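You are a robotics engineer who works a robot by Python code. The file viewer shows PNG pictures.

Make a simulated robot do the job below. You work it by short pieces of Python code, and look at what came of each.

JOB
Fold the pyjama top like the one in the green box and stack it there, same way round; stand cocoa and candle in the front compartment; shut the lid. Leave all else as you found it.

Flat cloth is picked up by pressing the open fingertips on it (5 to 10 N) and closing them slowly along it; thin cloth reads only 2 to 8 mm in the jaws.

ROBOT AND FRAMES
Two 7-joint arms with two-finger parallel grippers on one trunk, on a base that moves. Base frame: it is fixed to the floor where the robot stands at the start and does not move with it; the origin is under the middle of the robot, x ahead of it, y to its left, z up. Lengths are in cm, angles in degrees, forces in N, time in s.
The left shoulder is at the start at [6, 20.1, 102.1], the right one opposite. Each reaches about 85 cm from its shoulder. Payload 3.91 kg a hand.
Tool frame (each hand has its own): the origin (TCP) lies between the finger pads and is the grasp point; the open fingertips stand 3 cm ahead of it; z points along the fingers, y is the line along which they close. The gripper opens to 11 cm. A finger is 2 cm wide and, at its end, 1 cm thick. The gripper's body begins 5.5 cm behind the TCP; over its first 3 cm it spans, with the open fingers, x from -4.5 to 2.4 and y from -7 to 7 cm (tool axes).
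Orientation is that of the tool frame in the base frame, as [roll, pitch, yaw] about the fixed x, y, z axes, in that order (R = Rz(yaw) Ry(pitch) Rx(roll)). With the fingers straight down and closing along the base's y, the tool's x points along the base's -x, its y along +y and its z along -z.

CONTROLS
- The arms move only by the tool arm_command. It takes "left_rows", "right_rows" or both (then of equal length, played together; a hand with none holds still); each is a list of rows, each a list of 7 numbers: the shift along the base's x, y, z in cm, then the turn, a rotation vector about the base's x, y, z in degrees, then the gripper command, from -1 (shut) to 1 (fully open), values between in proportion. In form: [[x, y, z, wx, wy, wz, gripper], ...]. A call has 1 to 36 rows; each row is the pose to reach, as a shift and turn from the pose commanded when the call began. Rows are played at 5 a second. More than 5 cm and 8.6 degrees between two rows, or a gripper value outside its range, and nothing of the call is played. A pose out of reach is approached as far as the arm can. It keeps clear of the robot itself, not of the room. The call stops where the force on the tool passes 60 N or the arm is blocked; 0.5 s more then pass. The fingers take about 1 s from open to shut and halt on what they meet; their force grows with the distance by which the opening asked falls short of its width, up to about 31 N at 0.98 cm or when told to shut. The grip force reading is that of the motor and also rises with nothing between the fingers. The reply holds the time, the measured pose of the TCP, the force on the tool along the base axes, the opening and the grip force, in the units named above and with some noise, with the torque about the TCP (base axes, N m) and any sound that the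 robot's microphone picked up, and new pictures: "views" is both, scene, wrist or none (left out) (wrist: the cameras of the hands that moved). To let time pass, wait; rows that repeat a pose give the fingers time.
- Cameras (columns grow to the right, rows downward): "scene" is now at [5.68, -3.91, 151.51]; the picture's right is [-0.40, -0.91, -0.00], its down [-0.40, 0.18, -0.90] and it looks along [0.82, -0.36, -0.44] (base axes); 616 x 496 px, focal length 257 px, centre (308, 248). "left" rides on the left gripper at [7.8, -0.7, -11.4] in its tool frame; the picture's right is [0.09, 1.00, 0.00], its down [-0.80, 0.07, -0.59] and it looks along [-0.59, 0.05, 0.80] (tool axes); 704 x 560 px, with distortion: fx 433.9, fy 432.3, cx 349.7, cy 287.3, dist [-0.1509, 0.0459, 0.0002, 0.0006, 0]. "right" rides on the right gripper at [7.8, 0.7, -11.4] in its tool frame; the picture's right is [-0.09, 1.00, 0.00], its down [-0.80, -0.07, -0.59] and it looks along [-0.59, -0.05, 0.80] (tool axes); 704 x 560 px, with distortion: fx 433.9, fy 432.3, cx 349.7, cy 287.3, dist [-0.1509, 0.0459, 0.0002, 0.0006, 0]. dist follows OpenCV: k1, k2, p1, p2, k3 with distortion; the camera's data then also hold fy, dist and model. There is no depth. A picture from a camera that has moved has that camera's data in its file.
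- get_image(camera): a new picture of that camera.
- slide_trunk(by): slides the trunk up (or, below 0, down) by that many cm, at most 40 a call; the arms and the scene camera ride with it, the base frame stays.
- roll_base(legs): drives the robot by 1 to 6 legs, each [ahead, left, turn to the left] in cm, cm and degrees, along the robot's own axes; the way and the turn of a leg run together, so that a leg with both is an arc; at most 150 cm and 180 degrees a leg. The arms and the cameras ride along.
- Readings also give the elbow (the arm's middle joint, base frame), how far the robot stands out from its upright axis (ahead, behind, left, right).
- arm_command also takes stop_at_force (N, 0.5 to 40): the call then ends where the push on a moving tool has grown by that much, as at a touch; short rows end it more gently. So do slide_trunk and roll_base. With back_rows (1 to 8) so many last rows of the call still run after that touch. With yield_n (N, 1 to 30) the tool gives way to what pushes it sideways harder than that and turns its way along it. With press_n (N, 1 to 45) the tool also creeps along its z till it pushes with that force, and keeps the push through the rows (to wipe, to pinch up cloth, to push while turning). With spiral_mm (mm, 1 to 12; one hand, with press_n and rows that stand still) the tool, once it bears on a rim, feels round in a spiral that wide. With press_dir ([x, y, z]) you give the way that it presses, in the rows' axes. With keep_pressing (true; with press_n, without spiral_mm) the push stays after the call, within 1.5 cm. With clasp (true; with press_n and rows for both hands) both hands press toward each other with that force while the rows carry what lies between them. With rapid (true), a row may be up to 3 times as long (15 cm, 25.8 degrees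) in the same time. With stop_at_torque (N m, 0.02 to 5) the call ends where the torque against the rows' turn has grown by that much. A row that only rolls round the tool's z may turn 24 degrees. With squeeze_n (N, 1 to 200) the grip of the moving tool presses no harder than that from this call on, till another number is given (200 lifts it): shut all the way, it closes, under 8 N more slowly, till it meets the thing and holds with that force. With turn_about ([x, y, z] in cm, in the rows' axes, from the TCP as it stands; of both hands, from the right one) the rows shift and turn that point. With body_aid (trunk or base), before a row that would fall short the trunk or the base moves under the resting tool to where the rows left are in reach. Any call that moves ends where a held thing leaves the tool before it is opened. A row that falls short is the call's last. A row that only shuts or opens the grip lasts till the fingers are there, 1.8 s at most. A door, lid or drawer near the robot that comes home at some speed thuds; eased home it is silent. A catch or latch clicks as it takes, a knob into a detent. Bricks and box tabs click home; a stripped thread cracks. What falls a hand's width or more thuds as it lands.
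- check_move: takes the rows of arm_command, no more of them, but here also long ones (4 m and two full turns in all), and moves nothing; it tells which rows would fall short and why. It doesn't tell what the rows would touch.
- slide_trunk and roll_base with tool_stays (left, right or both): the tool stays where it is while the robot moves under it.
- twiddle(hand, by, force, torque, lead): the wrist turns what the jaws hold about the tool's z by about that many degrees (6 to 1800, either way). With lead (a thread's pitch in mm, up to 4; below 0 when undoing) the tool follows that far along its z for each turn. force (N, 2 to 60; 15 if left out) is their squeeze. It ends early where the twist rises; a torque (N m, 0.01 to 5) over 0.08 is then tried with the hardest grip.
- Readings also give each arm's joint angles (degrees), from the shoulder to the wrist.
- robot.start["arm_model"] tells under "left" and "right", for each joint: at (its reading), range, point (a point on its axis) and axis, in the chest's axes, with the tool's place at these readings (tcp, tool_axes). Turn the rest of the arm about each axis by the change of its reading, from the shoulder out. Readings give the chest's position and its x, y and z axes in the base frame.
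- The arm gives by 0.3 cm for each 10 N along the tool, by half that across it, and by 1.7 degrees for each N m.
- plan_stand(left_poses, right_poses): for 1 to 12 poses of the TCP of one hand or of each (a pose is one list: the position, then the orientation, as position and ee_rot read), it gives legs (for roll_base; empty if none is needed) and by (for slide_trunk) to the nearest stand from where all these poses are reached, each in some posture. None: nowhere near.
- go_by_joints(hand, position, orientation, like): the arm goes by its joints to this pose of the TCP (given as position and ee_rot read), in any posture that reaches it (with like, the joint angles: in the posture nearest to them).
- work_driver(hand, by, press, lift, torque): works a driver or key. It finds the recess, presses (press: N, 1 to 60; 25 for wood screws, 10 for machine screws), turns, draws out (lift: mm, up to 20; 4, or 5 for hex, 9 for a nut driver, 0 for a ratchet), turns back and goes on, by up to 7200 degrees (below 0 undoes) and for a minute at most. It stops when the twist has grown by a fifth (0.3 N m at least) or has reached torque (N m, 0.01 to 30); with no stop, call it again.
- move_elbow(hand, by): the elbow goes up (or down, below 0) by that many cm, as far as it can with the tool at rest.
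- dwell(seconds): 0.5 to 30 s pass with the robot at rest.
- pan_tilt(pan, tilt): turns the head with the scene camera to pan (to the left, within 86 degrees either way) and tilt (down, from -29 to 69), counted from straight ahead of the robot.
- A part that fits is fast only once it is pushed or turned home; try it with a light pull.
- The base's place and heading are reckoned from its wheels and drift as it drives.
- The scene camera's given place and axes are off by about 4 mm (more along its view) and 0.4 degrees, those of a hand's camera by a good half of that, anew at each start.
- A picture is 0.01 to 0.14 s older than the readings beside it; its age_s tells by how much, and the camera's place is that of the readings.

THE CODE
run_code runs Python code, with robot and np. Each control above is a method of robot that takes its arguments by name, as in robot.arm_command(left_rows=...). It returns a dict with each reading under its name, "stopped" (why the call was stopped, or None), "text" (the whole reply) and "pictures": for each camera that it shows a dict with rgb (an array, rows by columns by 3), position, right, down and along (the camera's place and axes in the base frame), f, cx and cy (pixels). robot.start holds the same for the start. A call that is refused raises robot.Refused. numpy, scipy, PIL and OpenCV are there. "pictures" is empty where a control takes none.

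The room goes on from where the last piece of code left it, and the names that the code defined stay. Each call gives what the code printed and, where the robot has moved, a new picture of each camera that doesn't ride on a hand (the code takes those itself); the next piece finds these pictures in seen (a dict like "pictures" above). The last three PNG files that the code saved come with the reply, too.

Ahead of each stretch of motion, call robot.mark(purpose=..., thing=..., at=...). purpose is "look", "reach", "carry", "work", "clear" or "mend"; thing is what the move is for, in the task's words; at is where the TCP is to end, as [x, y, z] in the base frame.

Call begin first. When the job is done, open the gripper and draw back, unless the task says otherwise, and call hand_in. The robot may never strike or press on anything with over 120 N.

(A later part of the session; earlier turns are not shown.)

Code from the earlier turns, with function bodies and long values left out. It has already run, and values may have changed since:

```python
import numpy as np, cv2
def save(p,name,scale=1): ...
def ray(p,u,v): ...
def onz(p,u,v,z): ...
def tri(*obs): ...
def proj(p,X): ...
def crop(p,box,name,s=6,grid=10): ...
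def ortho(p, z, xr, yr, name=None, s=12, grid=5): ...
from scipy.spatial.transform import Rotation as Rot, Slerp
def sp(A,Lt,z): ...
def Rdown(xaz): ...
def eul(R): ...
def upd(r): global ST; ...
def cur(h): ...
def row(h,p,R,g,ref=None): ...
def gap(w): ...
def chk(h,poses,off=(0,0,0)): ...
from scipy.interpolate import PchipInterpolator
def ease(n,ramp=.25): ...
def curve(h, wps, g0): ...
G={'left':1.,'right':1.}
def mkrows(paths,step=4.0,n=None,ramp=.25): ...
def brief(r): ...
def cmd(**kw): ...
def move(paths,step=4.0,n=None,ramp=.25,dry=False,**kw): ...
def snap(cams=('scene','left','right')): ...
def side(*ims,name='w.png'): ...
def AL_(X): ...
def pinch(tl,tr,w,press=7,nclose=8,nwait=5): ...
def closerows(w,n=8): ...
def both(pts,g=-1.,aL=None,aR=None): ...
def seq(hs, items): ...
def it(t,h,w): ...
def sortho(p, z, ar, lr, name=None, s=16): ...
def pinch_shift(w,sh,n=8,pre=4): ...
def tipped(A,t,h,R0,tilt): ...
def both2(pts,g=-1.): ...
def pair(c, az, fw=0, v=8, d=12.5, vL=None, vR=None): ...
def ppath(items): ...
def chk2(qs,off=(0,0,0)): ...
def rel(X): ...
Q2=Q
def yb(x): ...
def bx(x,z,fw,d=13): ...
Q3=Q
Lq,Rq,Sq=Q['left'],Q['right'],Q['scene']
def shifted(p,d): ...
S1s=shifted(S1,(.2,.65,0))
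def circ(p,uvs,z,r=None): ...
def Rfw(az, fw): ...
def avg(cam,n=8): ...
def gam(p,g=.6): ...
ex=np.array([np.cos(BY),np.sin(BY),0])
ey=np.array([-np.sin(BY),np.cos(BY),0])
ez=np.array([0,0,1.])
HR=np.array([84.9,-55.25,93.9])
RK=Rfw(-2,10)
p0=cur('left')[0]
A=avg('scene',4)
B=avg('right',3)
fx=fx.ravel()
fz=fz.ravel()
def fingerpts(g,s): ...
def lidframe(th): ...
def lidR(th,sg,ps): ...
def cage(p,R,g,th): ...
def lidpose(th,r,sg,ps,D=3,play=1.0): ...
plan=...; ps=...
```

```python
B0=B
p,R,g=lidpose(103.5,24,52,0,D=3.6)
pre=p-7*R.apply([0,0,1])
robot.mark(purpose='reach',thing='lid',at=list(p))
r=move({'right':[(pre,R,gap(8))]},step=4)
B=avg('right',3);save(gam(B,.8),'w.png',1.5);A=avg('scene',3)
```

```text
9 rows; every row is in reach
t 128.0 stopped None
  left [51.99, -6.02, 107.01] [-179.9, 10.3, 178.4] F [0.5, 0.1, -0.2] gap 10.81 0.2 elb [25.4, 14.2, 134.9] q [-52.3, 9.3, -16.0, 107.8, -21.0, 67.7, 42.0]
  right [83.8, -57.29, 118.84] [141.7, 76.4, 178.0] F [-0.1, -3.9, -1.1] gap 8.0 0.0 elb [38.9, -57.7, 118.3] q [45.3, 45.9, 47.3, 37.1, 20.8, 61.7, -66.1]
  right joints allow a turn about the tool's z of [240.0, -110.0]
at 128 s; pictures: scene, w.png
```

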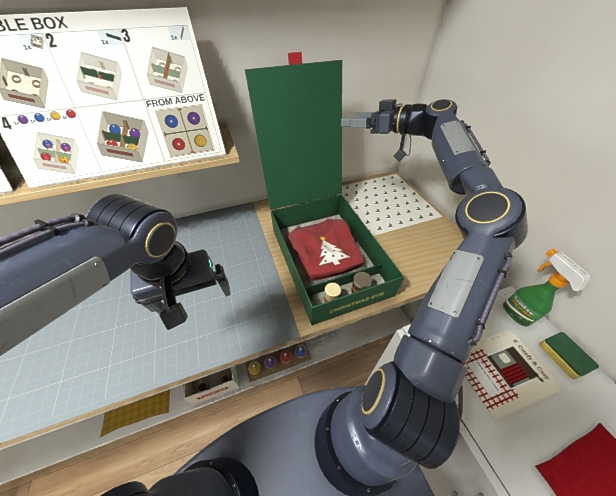

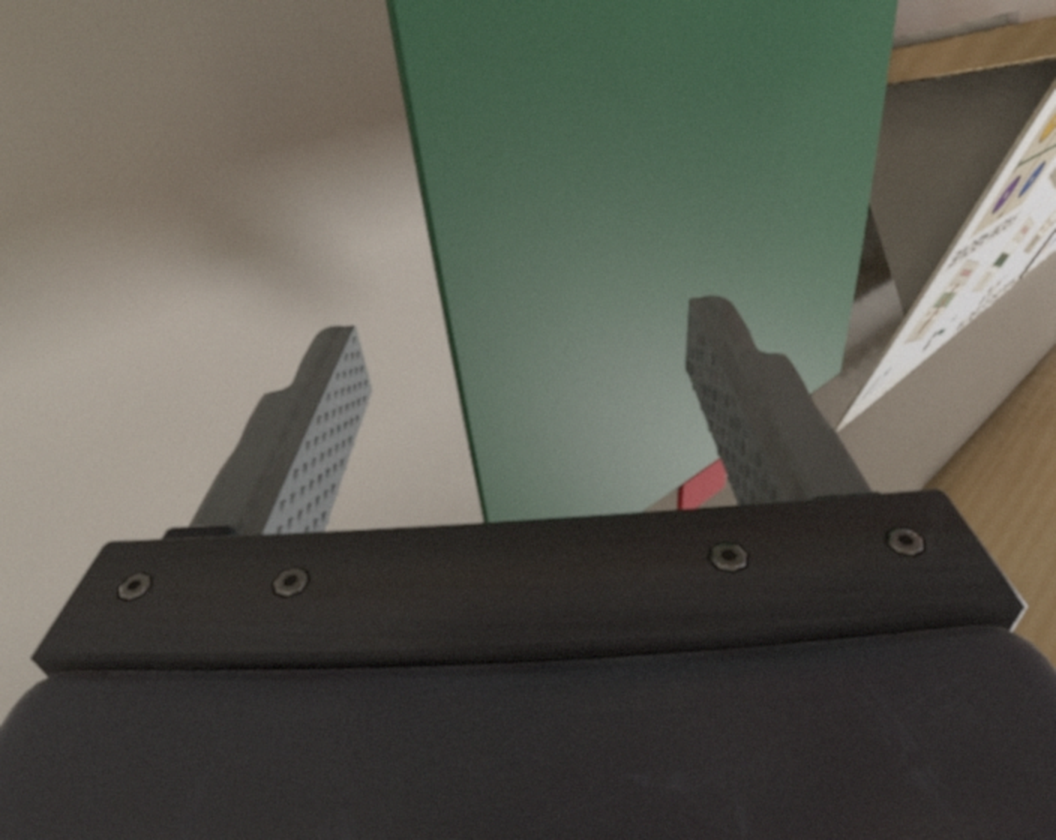

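```python
def plane(p,uv1,uv2):
    o,d1=ray(p,*uv1);_,d2=ray(p,*uv2);n=np.cross(d1,d2);return o,n/np.linalg.norm(n)
right_obs=[(B,(395/1.5,0),(489/1.5,520/1.5)),(A,(341.7,61),(341.2,193)),(B0,(402.5,222),(404,341)),(S1s,(576,47.5),(507,187)),(Q2['right'],(402,135),(45,335))]
left_obs=[(B,(897/1.5,0),(843/1.5,370/1.5)),(A,(245,70),(269.7,208)),(Q2['left'],(295,28),(703,152))]
def line(obs,zs=(94,105,117,130)):
    out=[]
    for z in zs:
        M=[];b=[]
        for p,u1,u2 in obs:
            o,n=plane(p,u1,u2);M.append(n[:2]);b.append(n@o-n[2]*z)
        x=np.linalg.lstsq(np.array(M),np.array(b),rcond=None)[0];out.append((z,x.round(2),(np.array(M)@x-b).round(2)))
    return out
for o in line(right_obs[:2]): print('R2',o)
for o in line(right_obs[:4]): print('R4',o)
for o in line(left_obs): print('L',o)
rad,n=lidframe(103.5);print([(HR+rad*r_).round(2) for r_ in(0,11.4,23.8,37.1)])
print('hinge R',tri((B0,403,219),(A,340.7,194),(Rq,54,200)))
```

```text
R2 (94, array([ 85.14, -55.22]), array([-0., -0.]))
R2 (105, array([ 87.49, -55.29]), array([0., 0.]))
R2 (117, array([ 90.06, -55.36]), array([ 0., -0.]))
R2 (130, array([ 92.84, -55.44]), array([ 0., -0.]))
R4 (94, array([ 85.13, -55.33]), array([ 0.09, -0.1 , -0.13,  0.08]))
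R4 (105, array([ 87.43, -55.38]), array([ 0.06, -0.11, -0.1 ,  0.09]))
R4 (117, array([ 89.95, -55.43]), array([ 0.02, -0.11, -0.06,  0.09]))
R4 (130, array([ 92.68, -55.49]), array([-0.02, -0.12, -0.02,  0.1 ]))
L (94, array([ 86.  , -29.75]), array([-0.03, -0.21, -0.2 ]))
L (105, array([ 88.23, -29.79]), array([-0.02, -0.16, -0.16]))
L (117, array([ 90.66, -29.84]), array([-0.02, -0.12, -0.11]))
L (130, array([ 93.3 , -29.88]), array([-0.01, -0.07, -0.07]))
[array([ 84.9 , -55.25,  93.9 ]), array([ 87.56, -55.33, 104.99]), array([ 90.45, -55.41, 117.04]), array([ 93.56, -55.51, 129.97])]
hinge R (array([ 85.15, -55.12,  93.49]), [0.24, 0.05, 0.25])
at 128 s; pictures: none, as the robot has not moved
```

```python
HR=np.array([85.28,-55.27,93.95])
key=np.array([(102,24,52,0,3.6),(94,24,46,3,3.5),(85,25,38,10,3.3),(70,27,20,20,3),(55,29,0,25,3),(40,31,-20,25,3),(25,32.5,-35,22,3),(14,33,-43,16,3),(7,33,-45,13,3)],float)
fk=PchipInterpolator(-key[:,0],key[:,1:])
def lp(th):
    r_,sg,ps,D=fk(-th);return lidpose(th,r_,sg,ps,D,play=1.2)
p,R,g=lp(102);print(p,g,cage(p,R,g,102),cage(p,R,7,102))
ths=102-95*ease(30,.25)
poses=[lp(t) for t in ths]
def rimclear(p,R,g):
    X=np.vstack([p+R.apply(fingerpts(g,s)) for s in(1,-1)])-HR;m=X@ey>-.1
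    return (X[m,2]+HR[2]-93.8).min() if m.any() else np.nan
print('rim clearance at end',rimclear(*poses[-1]))
r=move({'right':[(p,R,gap(7))]},step=2,stop_at_force=6)
B=avg('right',2);save(gam(B,.8),'w.png')
```

```text
[ 89.02273417 -53.1952288  117.70406472] 5.998254954703808 (np.float64(0.8220332677074466), np.float64(-0.7432321923467748)) (np.float64(1.1304011839510615), np.float64(-1.6032076361150926))
rim clearance at end 0.8436108385450041
5 rows; every row is in reach
t 131.1 stopped None
  left [52.01, -6.0, 107.01] [-179.9, 10.3, 178.4] F [0.4, 0.1, 0.0] gap 10.81 0.0 elb [25.4, 14.2, 134.9] q [-52.3, 9.3, -16.0, 107.8, -21.0, 67.7, 42.0]
  right [89.02, -53.25, 117.67] [141.7, 78.2, 178.0] F [-0.3, -3.8, -1.1] gap 7.02 0.1 elb [43.5, -55.3, 116.2] q [35.9, 52.3, 45.2, 29.5, 18.2, 58.6, -66.1]
  right joints allow a turn about the tool's z of [240.0, -110.0]
at 131 s; pictures: scene, w.png
```

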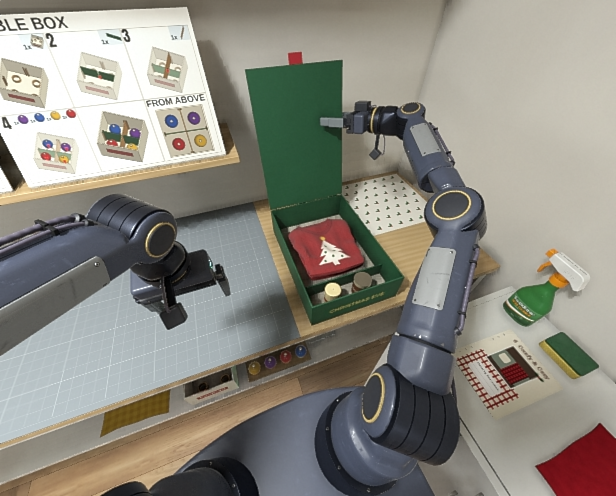

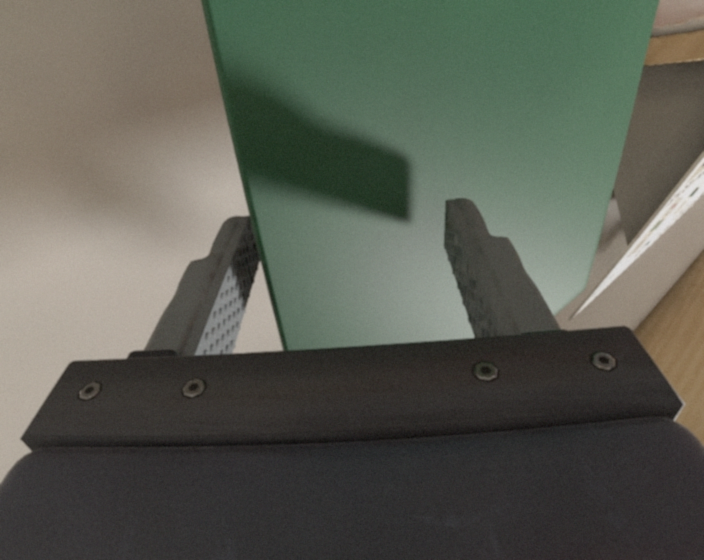

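```python
ths=102-94*ease(34,.22)
poses=[lp(t) for t in ths]
rows=[row('right',p,R,gap(g)) for p,R,g in poses]
Rs=Rot.concatenate([cur('right')[1]]+[q[1] for q in poses]);print('max turn',np.degrees((Rs[1:]*Rs[:-1].inv()).magnitude()).max(),'gaps',[round(q[2],1) for q in poses],rimclear(*poses[-1]))
c=robot.check_move(right_rows=rows)['text'];print(c);assert 'every row' in c
robot.mark(purpose='work',thing='lid',at=list(poses[-1][0]))
r=cmd(right_rows=rows)
B=avg('right',2);save(gam(B,.8),'w.png',1.5);A=avg('scene',2);crop(gam(A,.85),(250,160,450,340),'a.png',5,20)
```

```text
max turn 5.066647348803856 gaps [np.float64(5.9), np.float64(5.8), np.float64(5.6), np.float64(5.4), np.float64(5.1), np.float64(4.9), np.float64(4.5), np.float64(4.2), np.float64(3.9), np.float64(3.5), np.float64(3.2), np.float64(2.9), np.float64(2.7), np.float64(2.4), np.float64(2.1), np.float64(1.9), np.float64(1.6), np.float64(1.9), np.float64(2.1), np.float64(2.4), np.float64(2.7), np.float64(3.0), np.float64(3.2), np.float64(3.5), np.float64(3.7), np.float64(3.9), np.float64(4.1), np.float64(4.3), np.float64(4.5), np.float64(4.6), np.float64(4.6), np.float64(4.7), np.float64(4.7), np.float64(4.7)] 1.4016683817111186
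every row is in reach
t 138.3 stopped None
  left [52.0, -6.02, 107.01] [-179.9, 10.3, 178.4] F [0.6, 0.1, 0.2] gap 10.81 0.1 elb [25.4, 14.2, 135.0] q [-52.1, 9.5, -16.1, 107.8, -20.9, 67.6, 41.8]
  right [53.07, -53.29, 99.85] [-136.8, 7.7, -15.2] F [1.0, -4.0, -1.1] gap 4.62 0.6 elb [20.2, -64.2, 116.1] q [93.8, 45.7, 88.2, 88.8, -21.8, 87.2, -169.5]
  right joints allow a turn about the tool's z of [360.0, -30.0]
at 138 s; pictures: scene, w.png, a.png
```

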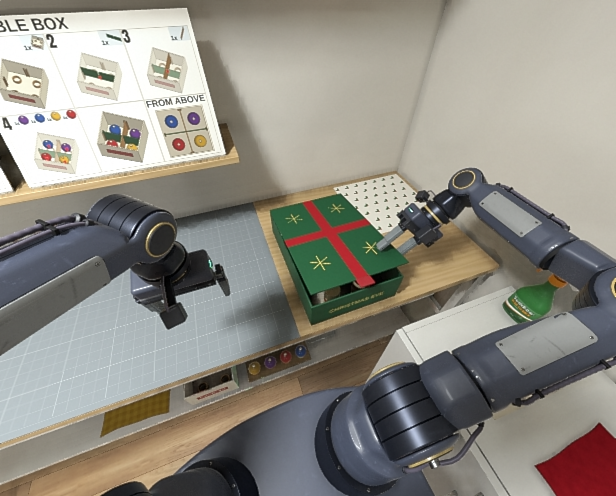

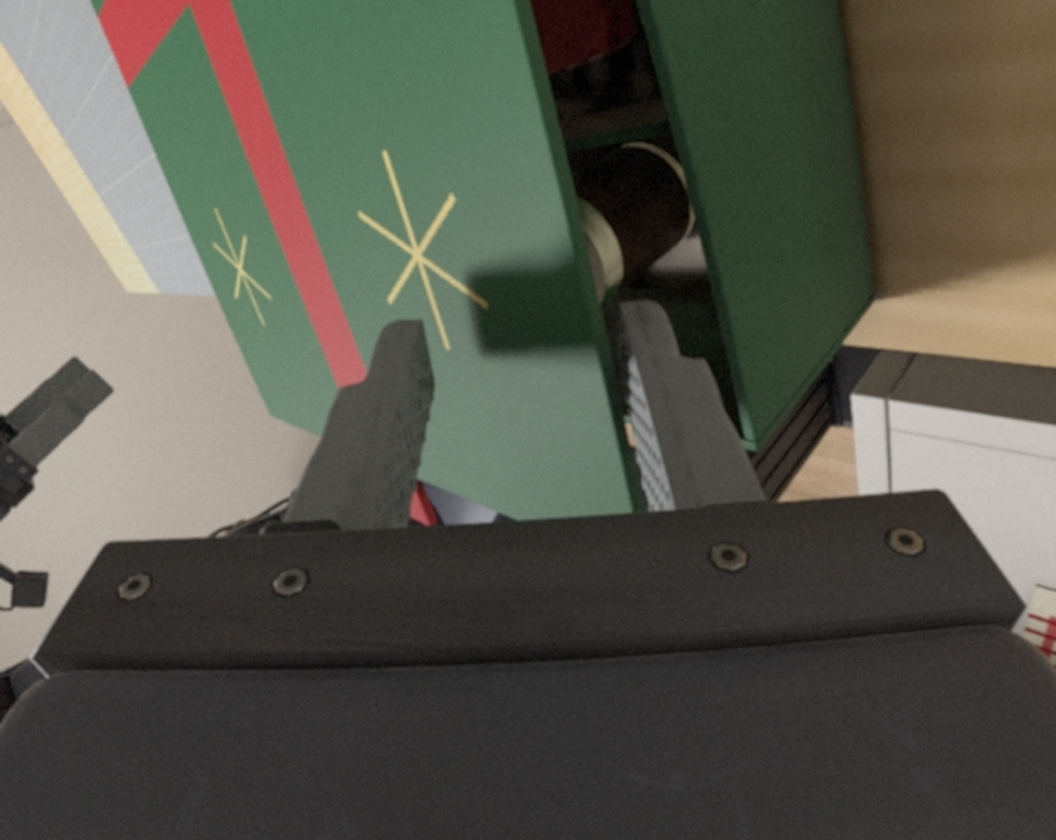

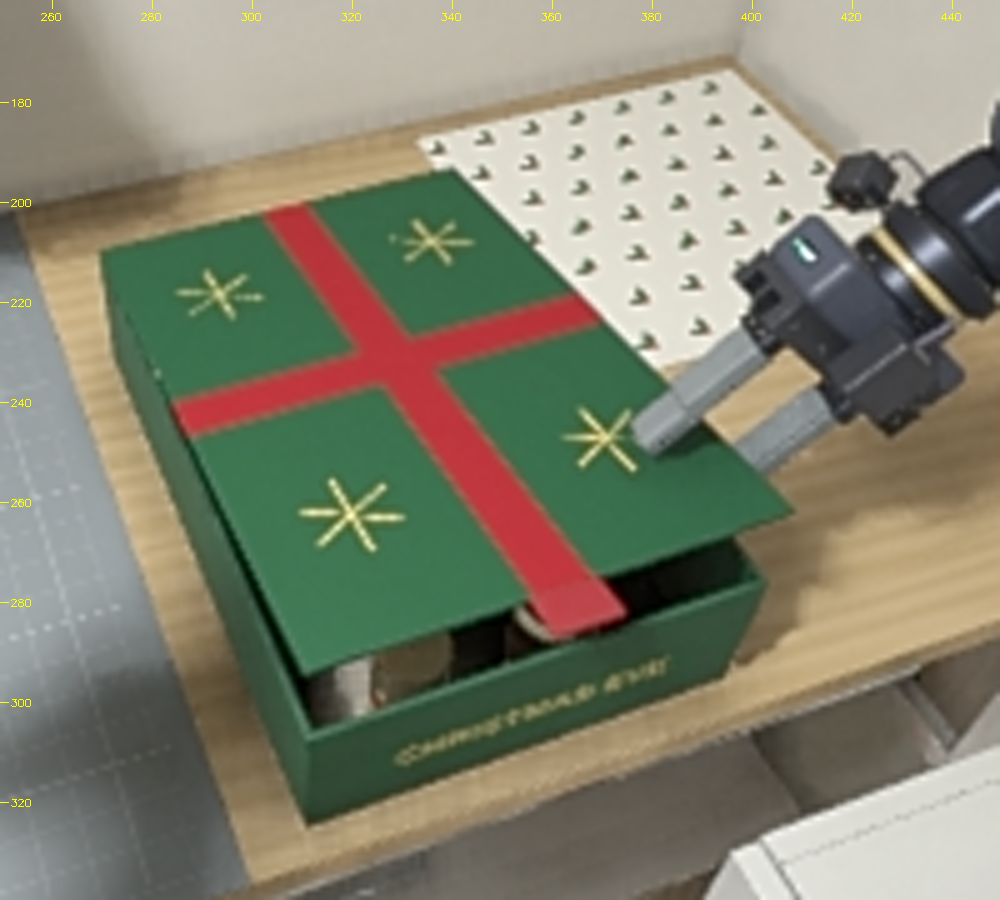

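```python
p0,R0=cur('right');g0=4.65
def rimc(p,mar=.3):
    X=np.vstack([p+R0.apply(fingerpts(g0,s)) for s in(1,-1)])-HR;m=X@ey>-mar
    Xl=p+R0.apply(fingerpts(g0,np.sign(-R0.apply([0,1,0])[2])))-HR
    ml=Xl@ey>0
    return (X[m,2]+HR[2]-93.8).min() if m.any() else 9,((Xl[ml,2]+HR[2]-93.8).max() if ml.any() else np.nan),(Xl@ey).max()
print(rimc(p0))
path=[]
for dy,dzmax in zip([.15,.35,.6,.85,1.1,1.35,1.55,1.75,1.9,2.05,2.2,2.35,2.5,2.7,3.0,3.5],[.3,.6,.9,1.1,1.3,1.4,1.5,1.6,1.7,1.8,1.9,2,2.05,2.05,2.05,2.0]):
    p=p0-ey*dy;dz=min(dzmax,rimc(p)[0]-.3);p=p-ez*dz;path.append(p);print(dy,round(dz,2),np.round(rimc(p),2))
rows=[row('right',p,R0,gap(g0)) for p in path]
c=robot.check_move(right_rows=rows)['text'];print(c)
```

```text
(np.float64(1.4932310102827273), np.float64(4.245567219742554), np.float64(1.7219800644968195))
0.15 0.3 [1.19 3.73 1.57]
0.35 0.6 [0.89 3.21 1.37]
0.6 0.9 [0.59 2.7  1.12]
0.85 1.1 [0.39 2.21 0.87]
1.1 1.3 [0.33 1.79 0.62]
1.35 1.4 [0.77 1.4  0.37]
1.55 1.5 [0.67 1.08 0.17]
1.75 1.6 [ 0.71   nan -0.03]
1.9 1.7 [ 0.67   nan -0.18]
2.05 1.8 [ 3.53   nan -0.33]
2.2 1.9 [ 3.43   nan -0.48]
2.35 2 [ 3.33   nan -0.63]
2.5 2.05 [ 3.28   nan -0.78]
2.7 2.05 [ 3.28   nan -0.98]
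3.0 2.05 [ 3.28   nan -1.28]
3.5 2.0 [ 3.33   nan -1.78]
every row is in reach
at 138 s; pictures: scene
```

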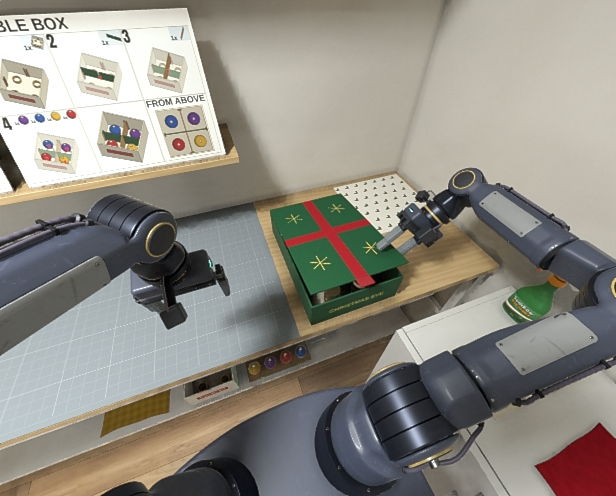

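```python
steps=[(.15,.3),(.35,.6),(.6,.88),(.85,1.12),(1.1,1.33),(1.3,1.6),(1.45,1.77),(1.6,1.88),(1.72,1.97),(1.85,2.05),(2.0,2.1),(2.2,2.15),(2.5,2.15),(3.0,2.1)]
path=[p0-ey*dy-ez*dz for dy,dz in steps];print([round(float(rimc(p)[0]),2) for p in path])
robot.mark(purpose='work',thing='lid',at=list(path[-1]))
r=cmd(right_rows=[row('right',p,R0,G['right']) for p in path],stop_at_force=8)
print(r['text'])
B=avg('right',2);save(gam(B,.8),'w.png',1.5);A=avg('scene',2);crop(gam(A,.85),(250,160,450,340),'a.png',5,20)
```

```text
[1.19, 0.89, 0.61, 0.37, 0.3, 0.16, 0.4, 0.33, 0.3, 0.32, 0.34, 3.18, 3.18, 3.23]
t 141.5 stopped None
  left [52.0, -6.02, 107.01] [-179.9, 10.3, 178.4] F [0.5, 0.2, 0.1] gap 10.81 0.0 elb [25.4, 14.2, 135.0] q [-52.1, 9.5, -16.1, 107.8, -20.9, 67.6, 41.8]
  right [52.94, -56.28, 97.72] [-136.7, 7.8, -15.2] F [0.9, -2.6, -0.6] gap 4.6 0.0 elb [20.2, -66.2, 110.1] q [93.1, 56.3, 94.5, 84.5, -32.8, 93.5, -165.9]
  right joints allow a turn about the tool's z of [360.0, -20.0]
  heard thud
time_s: 141.5
left_position: [52.0, -6.02, 107.01]
left_ee_rot: [-179.9, 10.3, 178.4]
left_wrist_force: [0.5, 0.2, 0.1]
left_wrist_torque: [-0.02, 0.06, 0.02]
left_finger_gap: 10.81
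left_grasp_force: 0.0
left_joint angles: [-52.1, 9.5, -16.1, 107.8, -20.9, 67.6, 41.8]
left_elbow: [25.4, 14.2, 135.0]
right_position: [52.94, -56.28, 97.72]
right_ee_rot: [-136.7, 7.8, -15.2]
right_wrist_force: [0.9, -2.6, -0.6]
right_wrist_torque: [0.3, 0.08, 0.12]
right_finger_gap: 4.6
right_grasp_force: 0.0
right_joint angles: [93.1, 56.3, 94.5, 84.5, -32.8, 93.5, -165.9]
right_elbow: [20.2, -66.2, 110.1]
right joints allow a turn about the tool's z of: [360.0, -20.0]
trunk travel left (down, up): [-46.5, 12.5]
robot x, y, heading: [16.19, -13.12, -0.4]
stands out: [46.0, 29.0, 34.0, 63.0]
chest position: [16.06, -13.38, 102.15]
chest axes: [[1.0, -0.0032, -0.0011], [0.0032, 1.0, 0.0013], [0.0011, -0.0013, 1.0]]
head pan, tilt: [-22.0, 48.0]
heard: thud
at 142 s; pictures: scene, w.png, a.png
```

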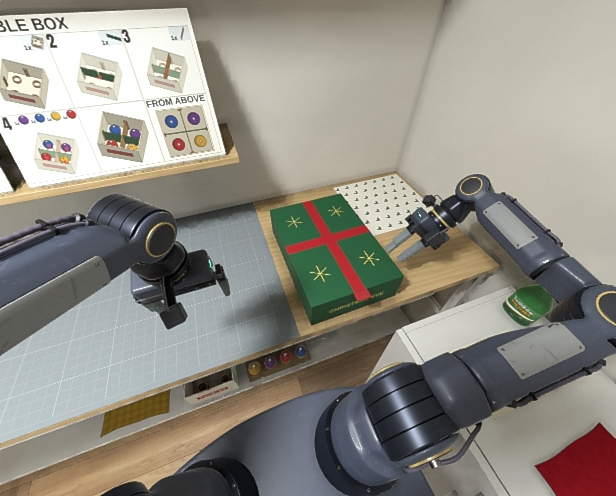

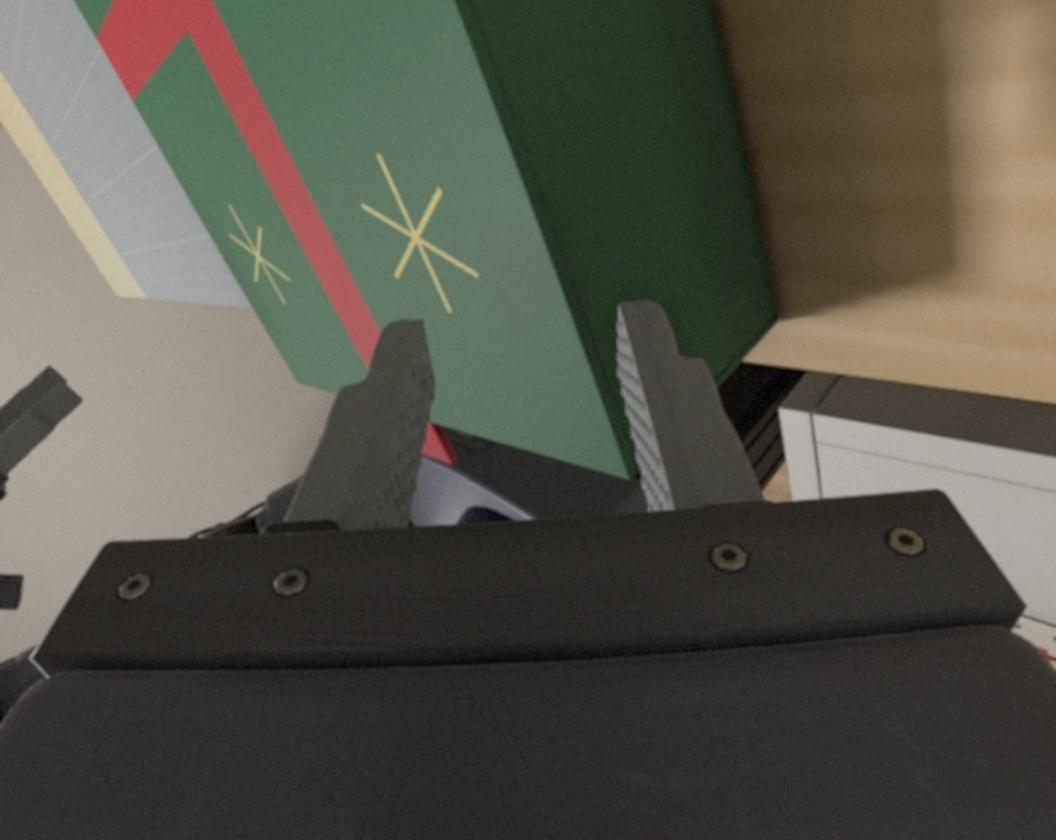

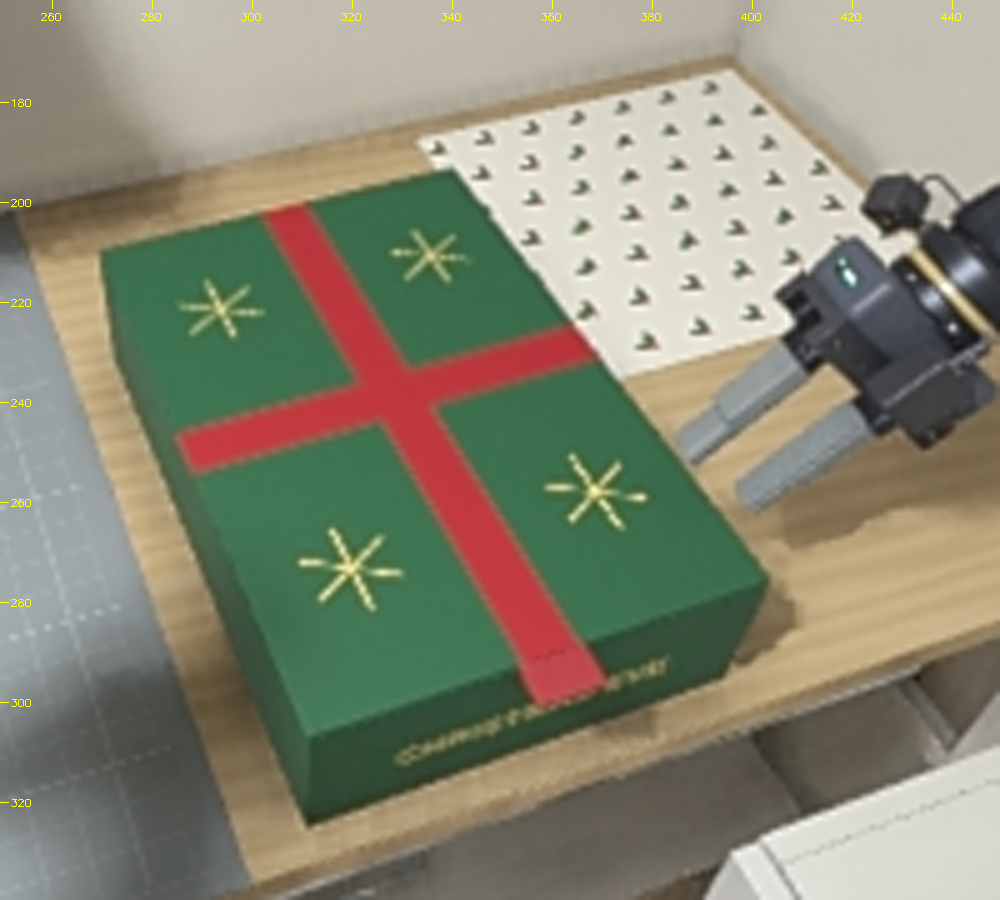

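```python
p0,R0=cur('right')
robot.mark(purpose='clear',thing='lid',at=list(p0+[0,-3,15]))
r=move({'right':[(p0+[0,-2,5],R0,gap(6)),(p0+[0,-3,15],Rot.from_rotvec(np.radians([-15,0,-12]))*R0,1.)]},step=3.5)
A=avg('scene',3);side(Q3['scene']['rgb'],gam(A,1)['rgb'],name='a.png');crop(gam(A,.9),(250,170,616,440),'b.png',3,20)
```

```text
6 rows; every row is in reach
t 143.2 stopped None
  left [51.99, -6.03, 107.01] [-179.9, 10.3, 178.4] F [0.3, 0.2, 0.1] gap 10.81 0.1 elb [25.5, 14.1, 135.0] q [-52.2, 9.5, -16.1, 107.8, -20.9, 67.6, 41.8]
  right [52.93, -59.26, 112.76] [-150.3, 2.0, -28.4] F [0.5, -2.1, -0.6] gap 10.99 0.2 elb [19.7, -61.4, 120.9] q [96.0, 36.3, 103.2, 72.7, -29.8, 100.2, -157.2]
  right joints allow a turn about the tool's z of [360.0, -30.0]
at 143 s; pictures: scene, a.png, b.png
```

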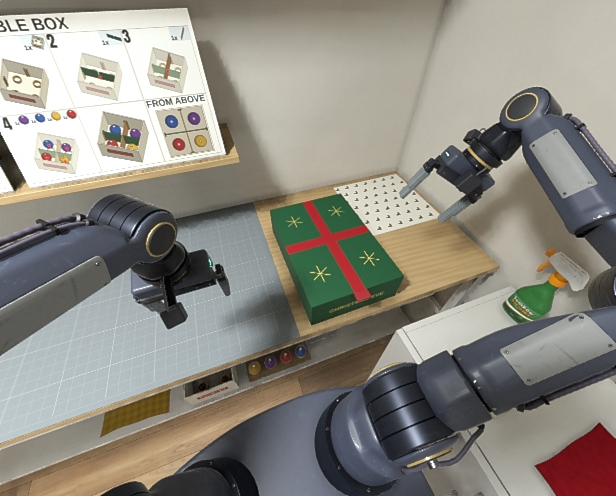

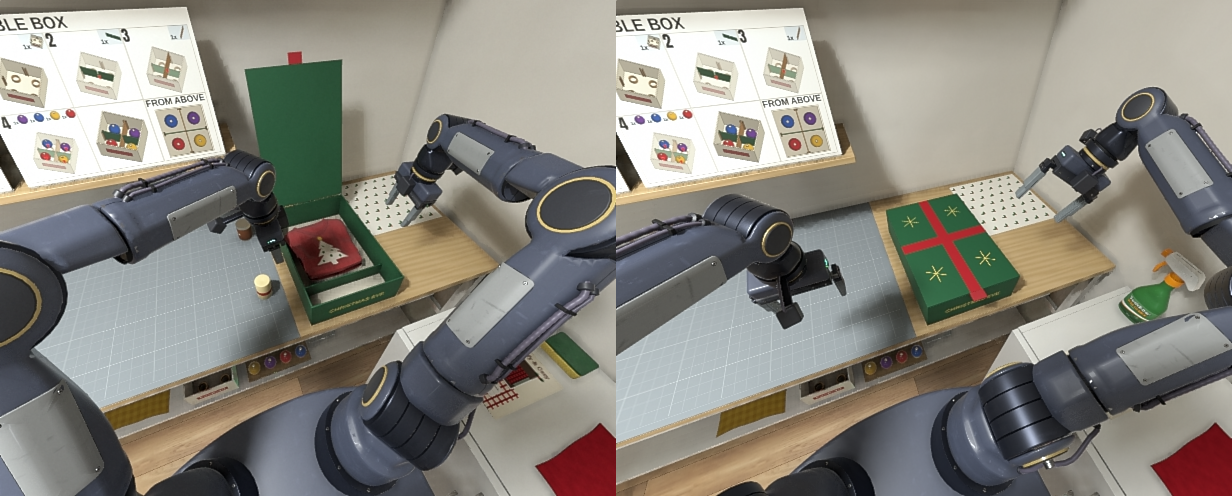

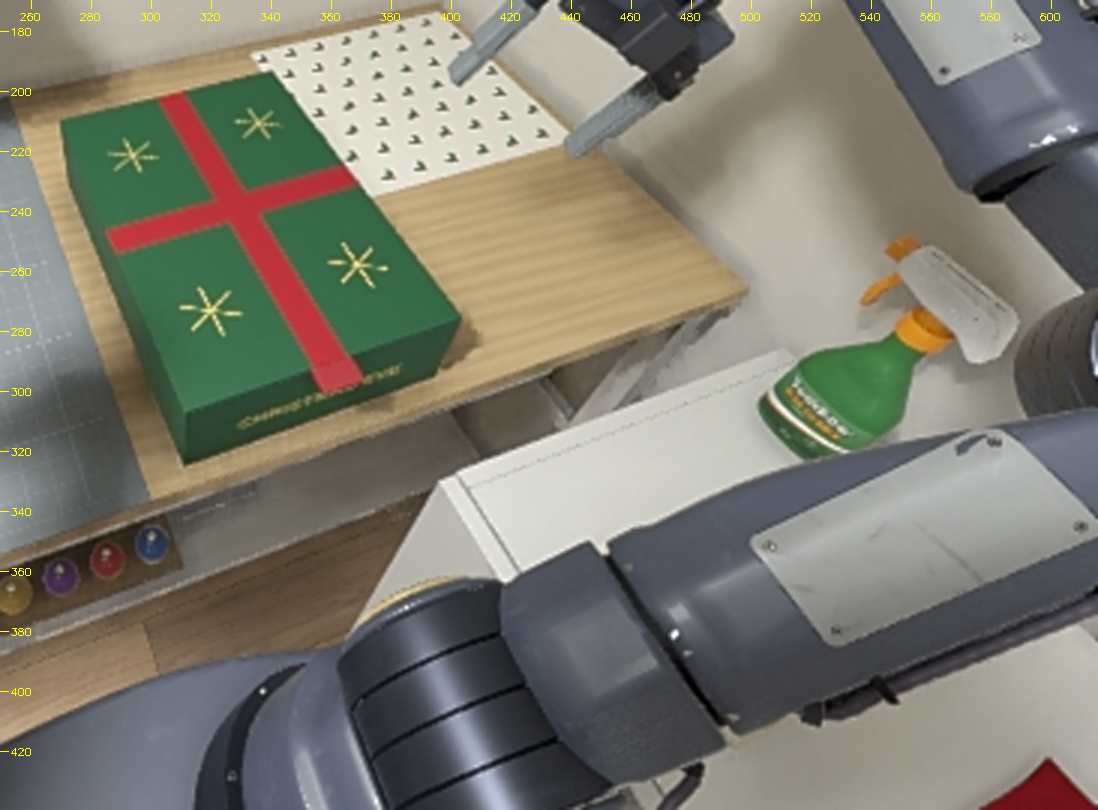

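Request:
hand_in()

```text
Handed in.
```

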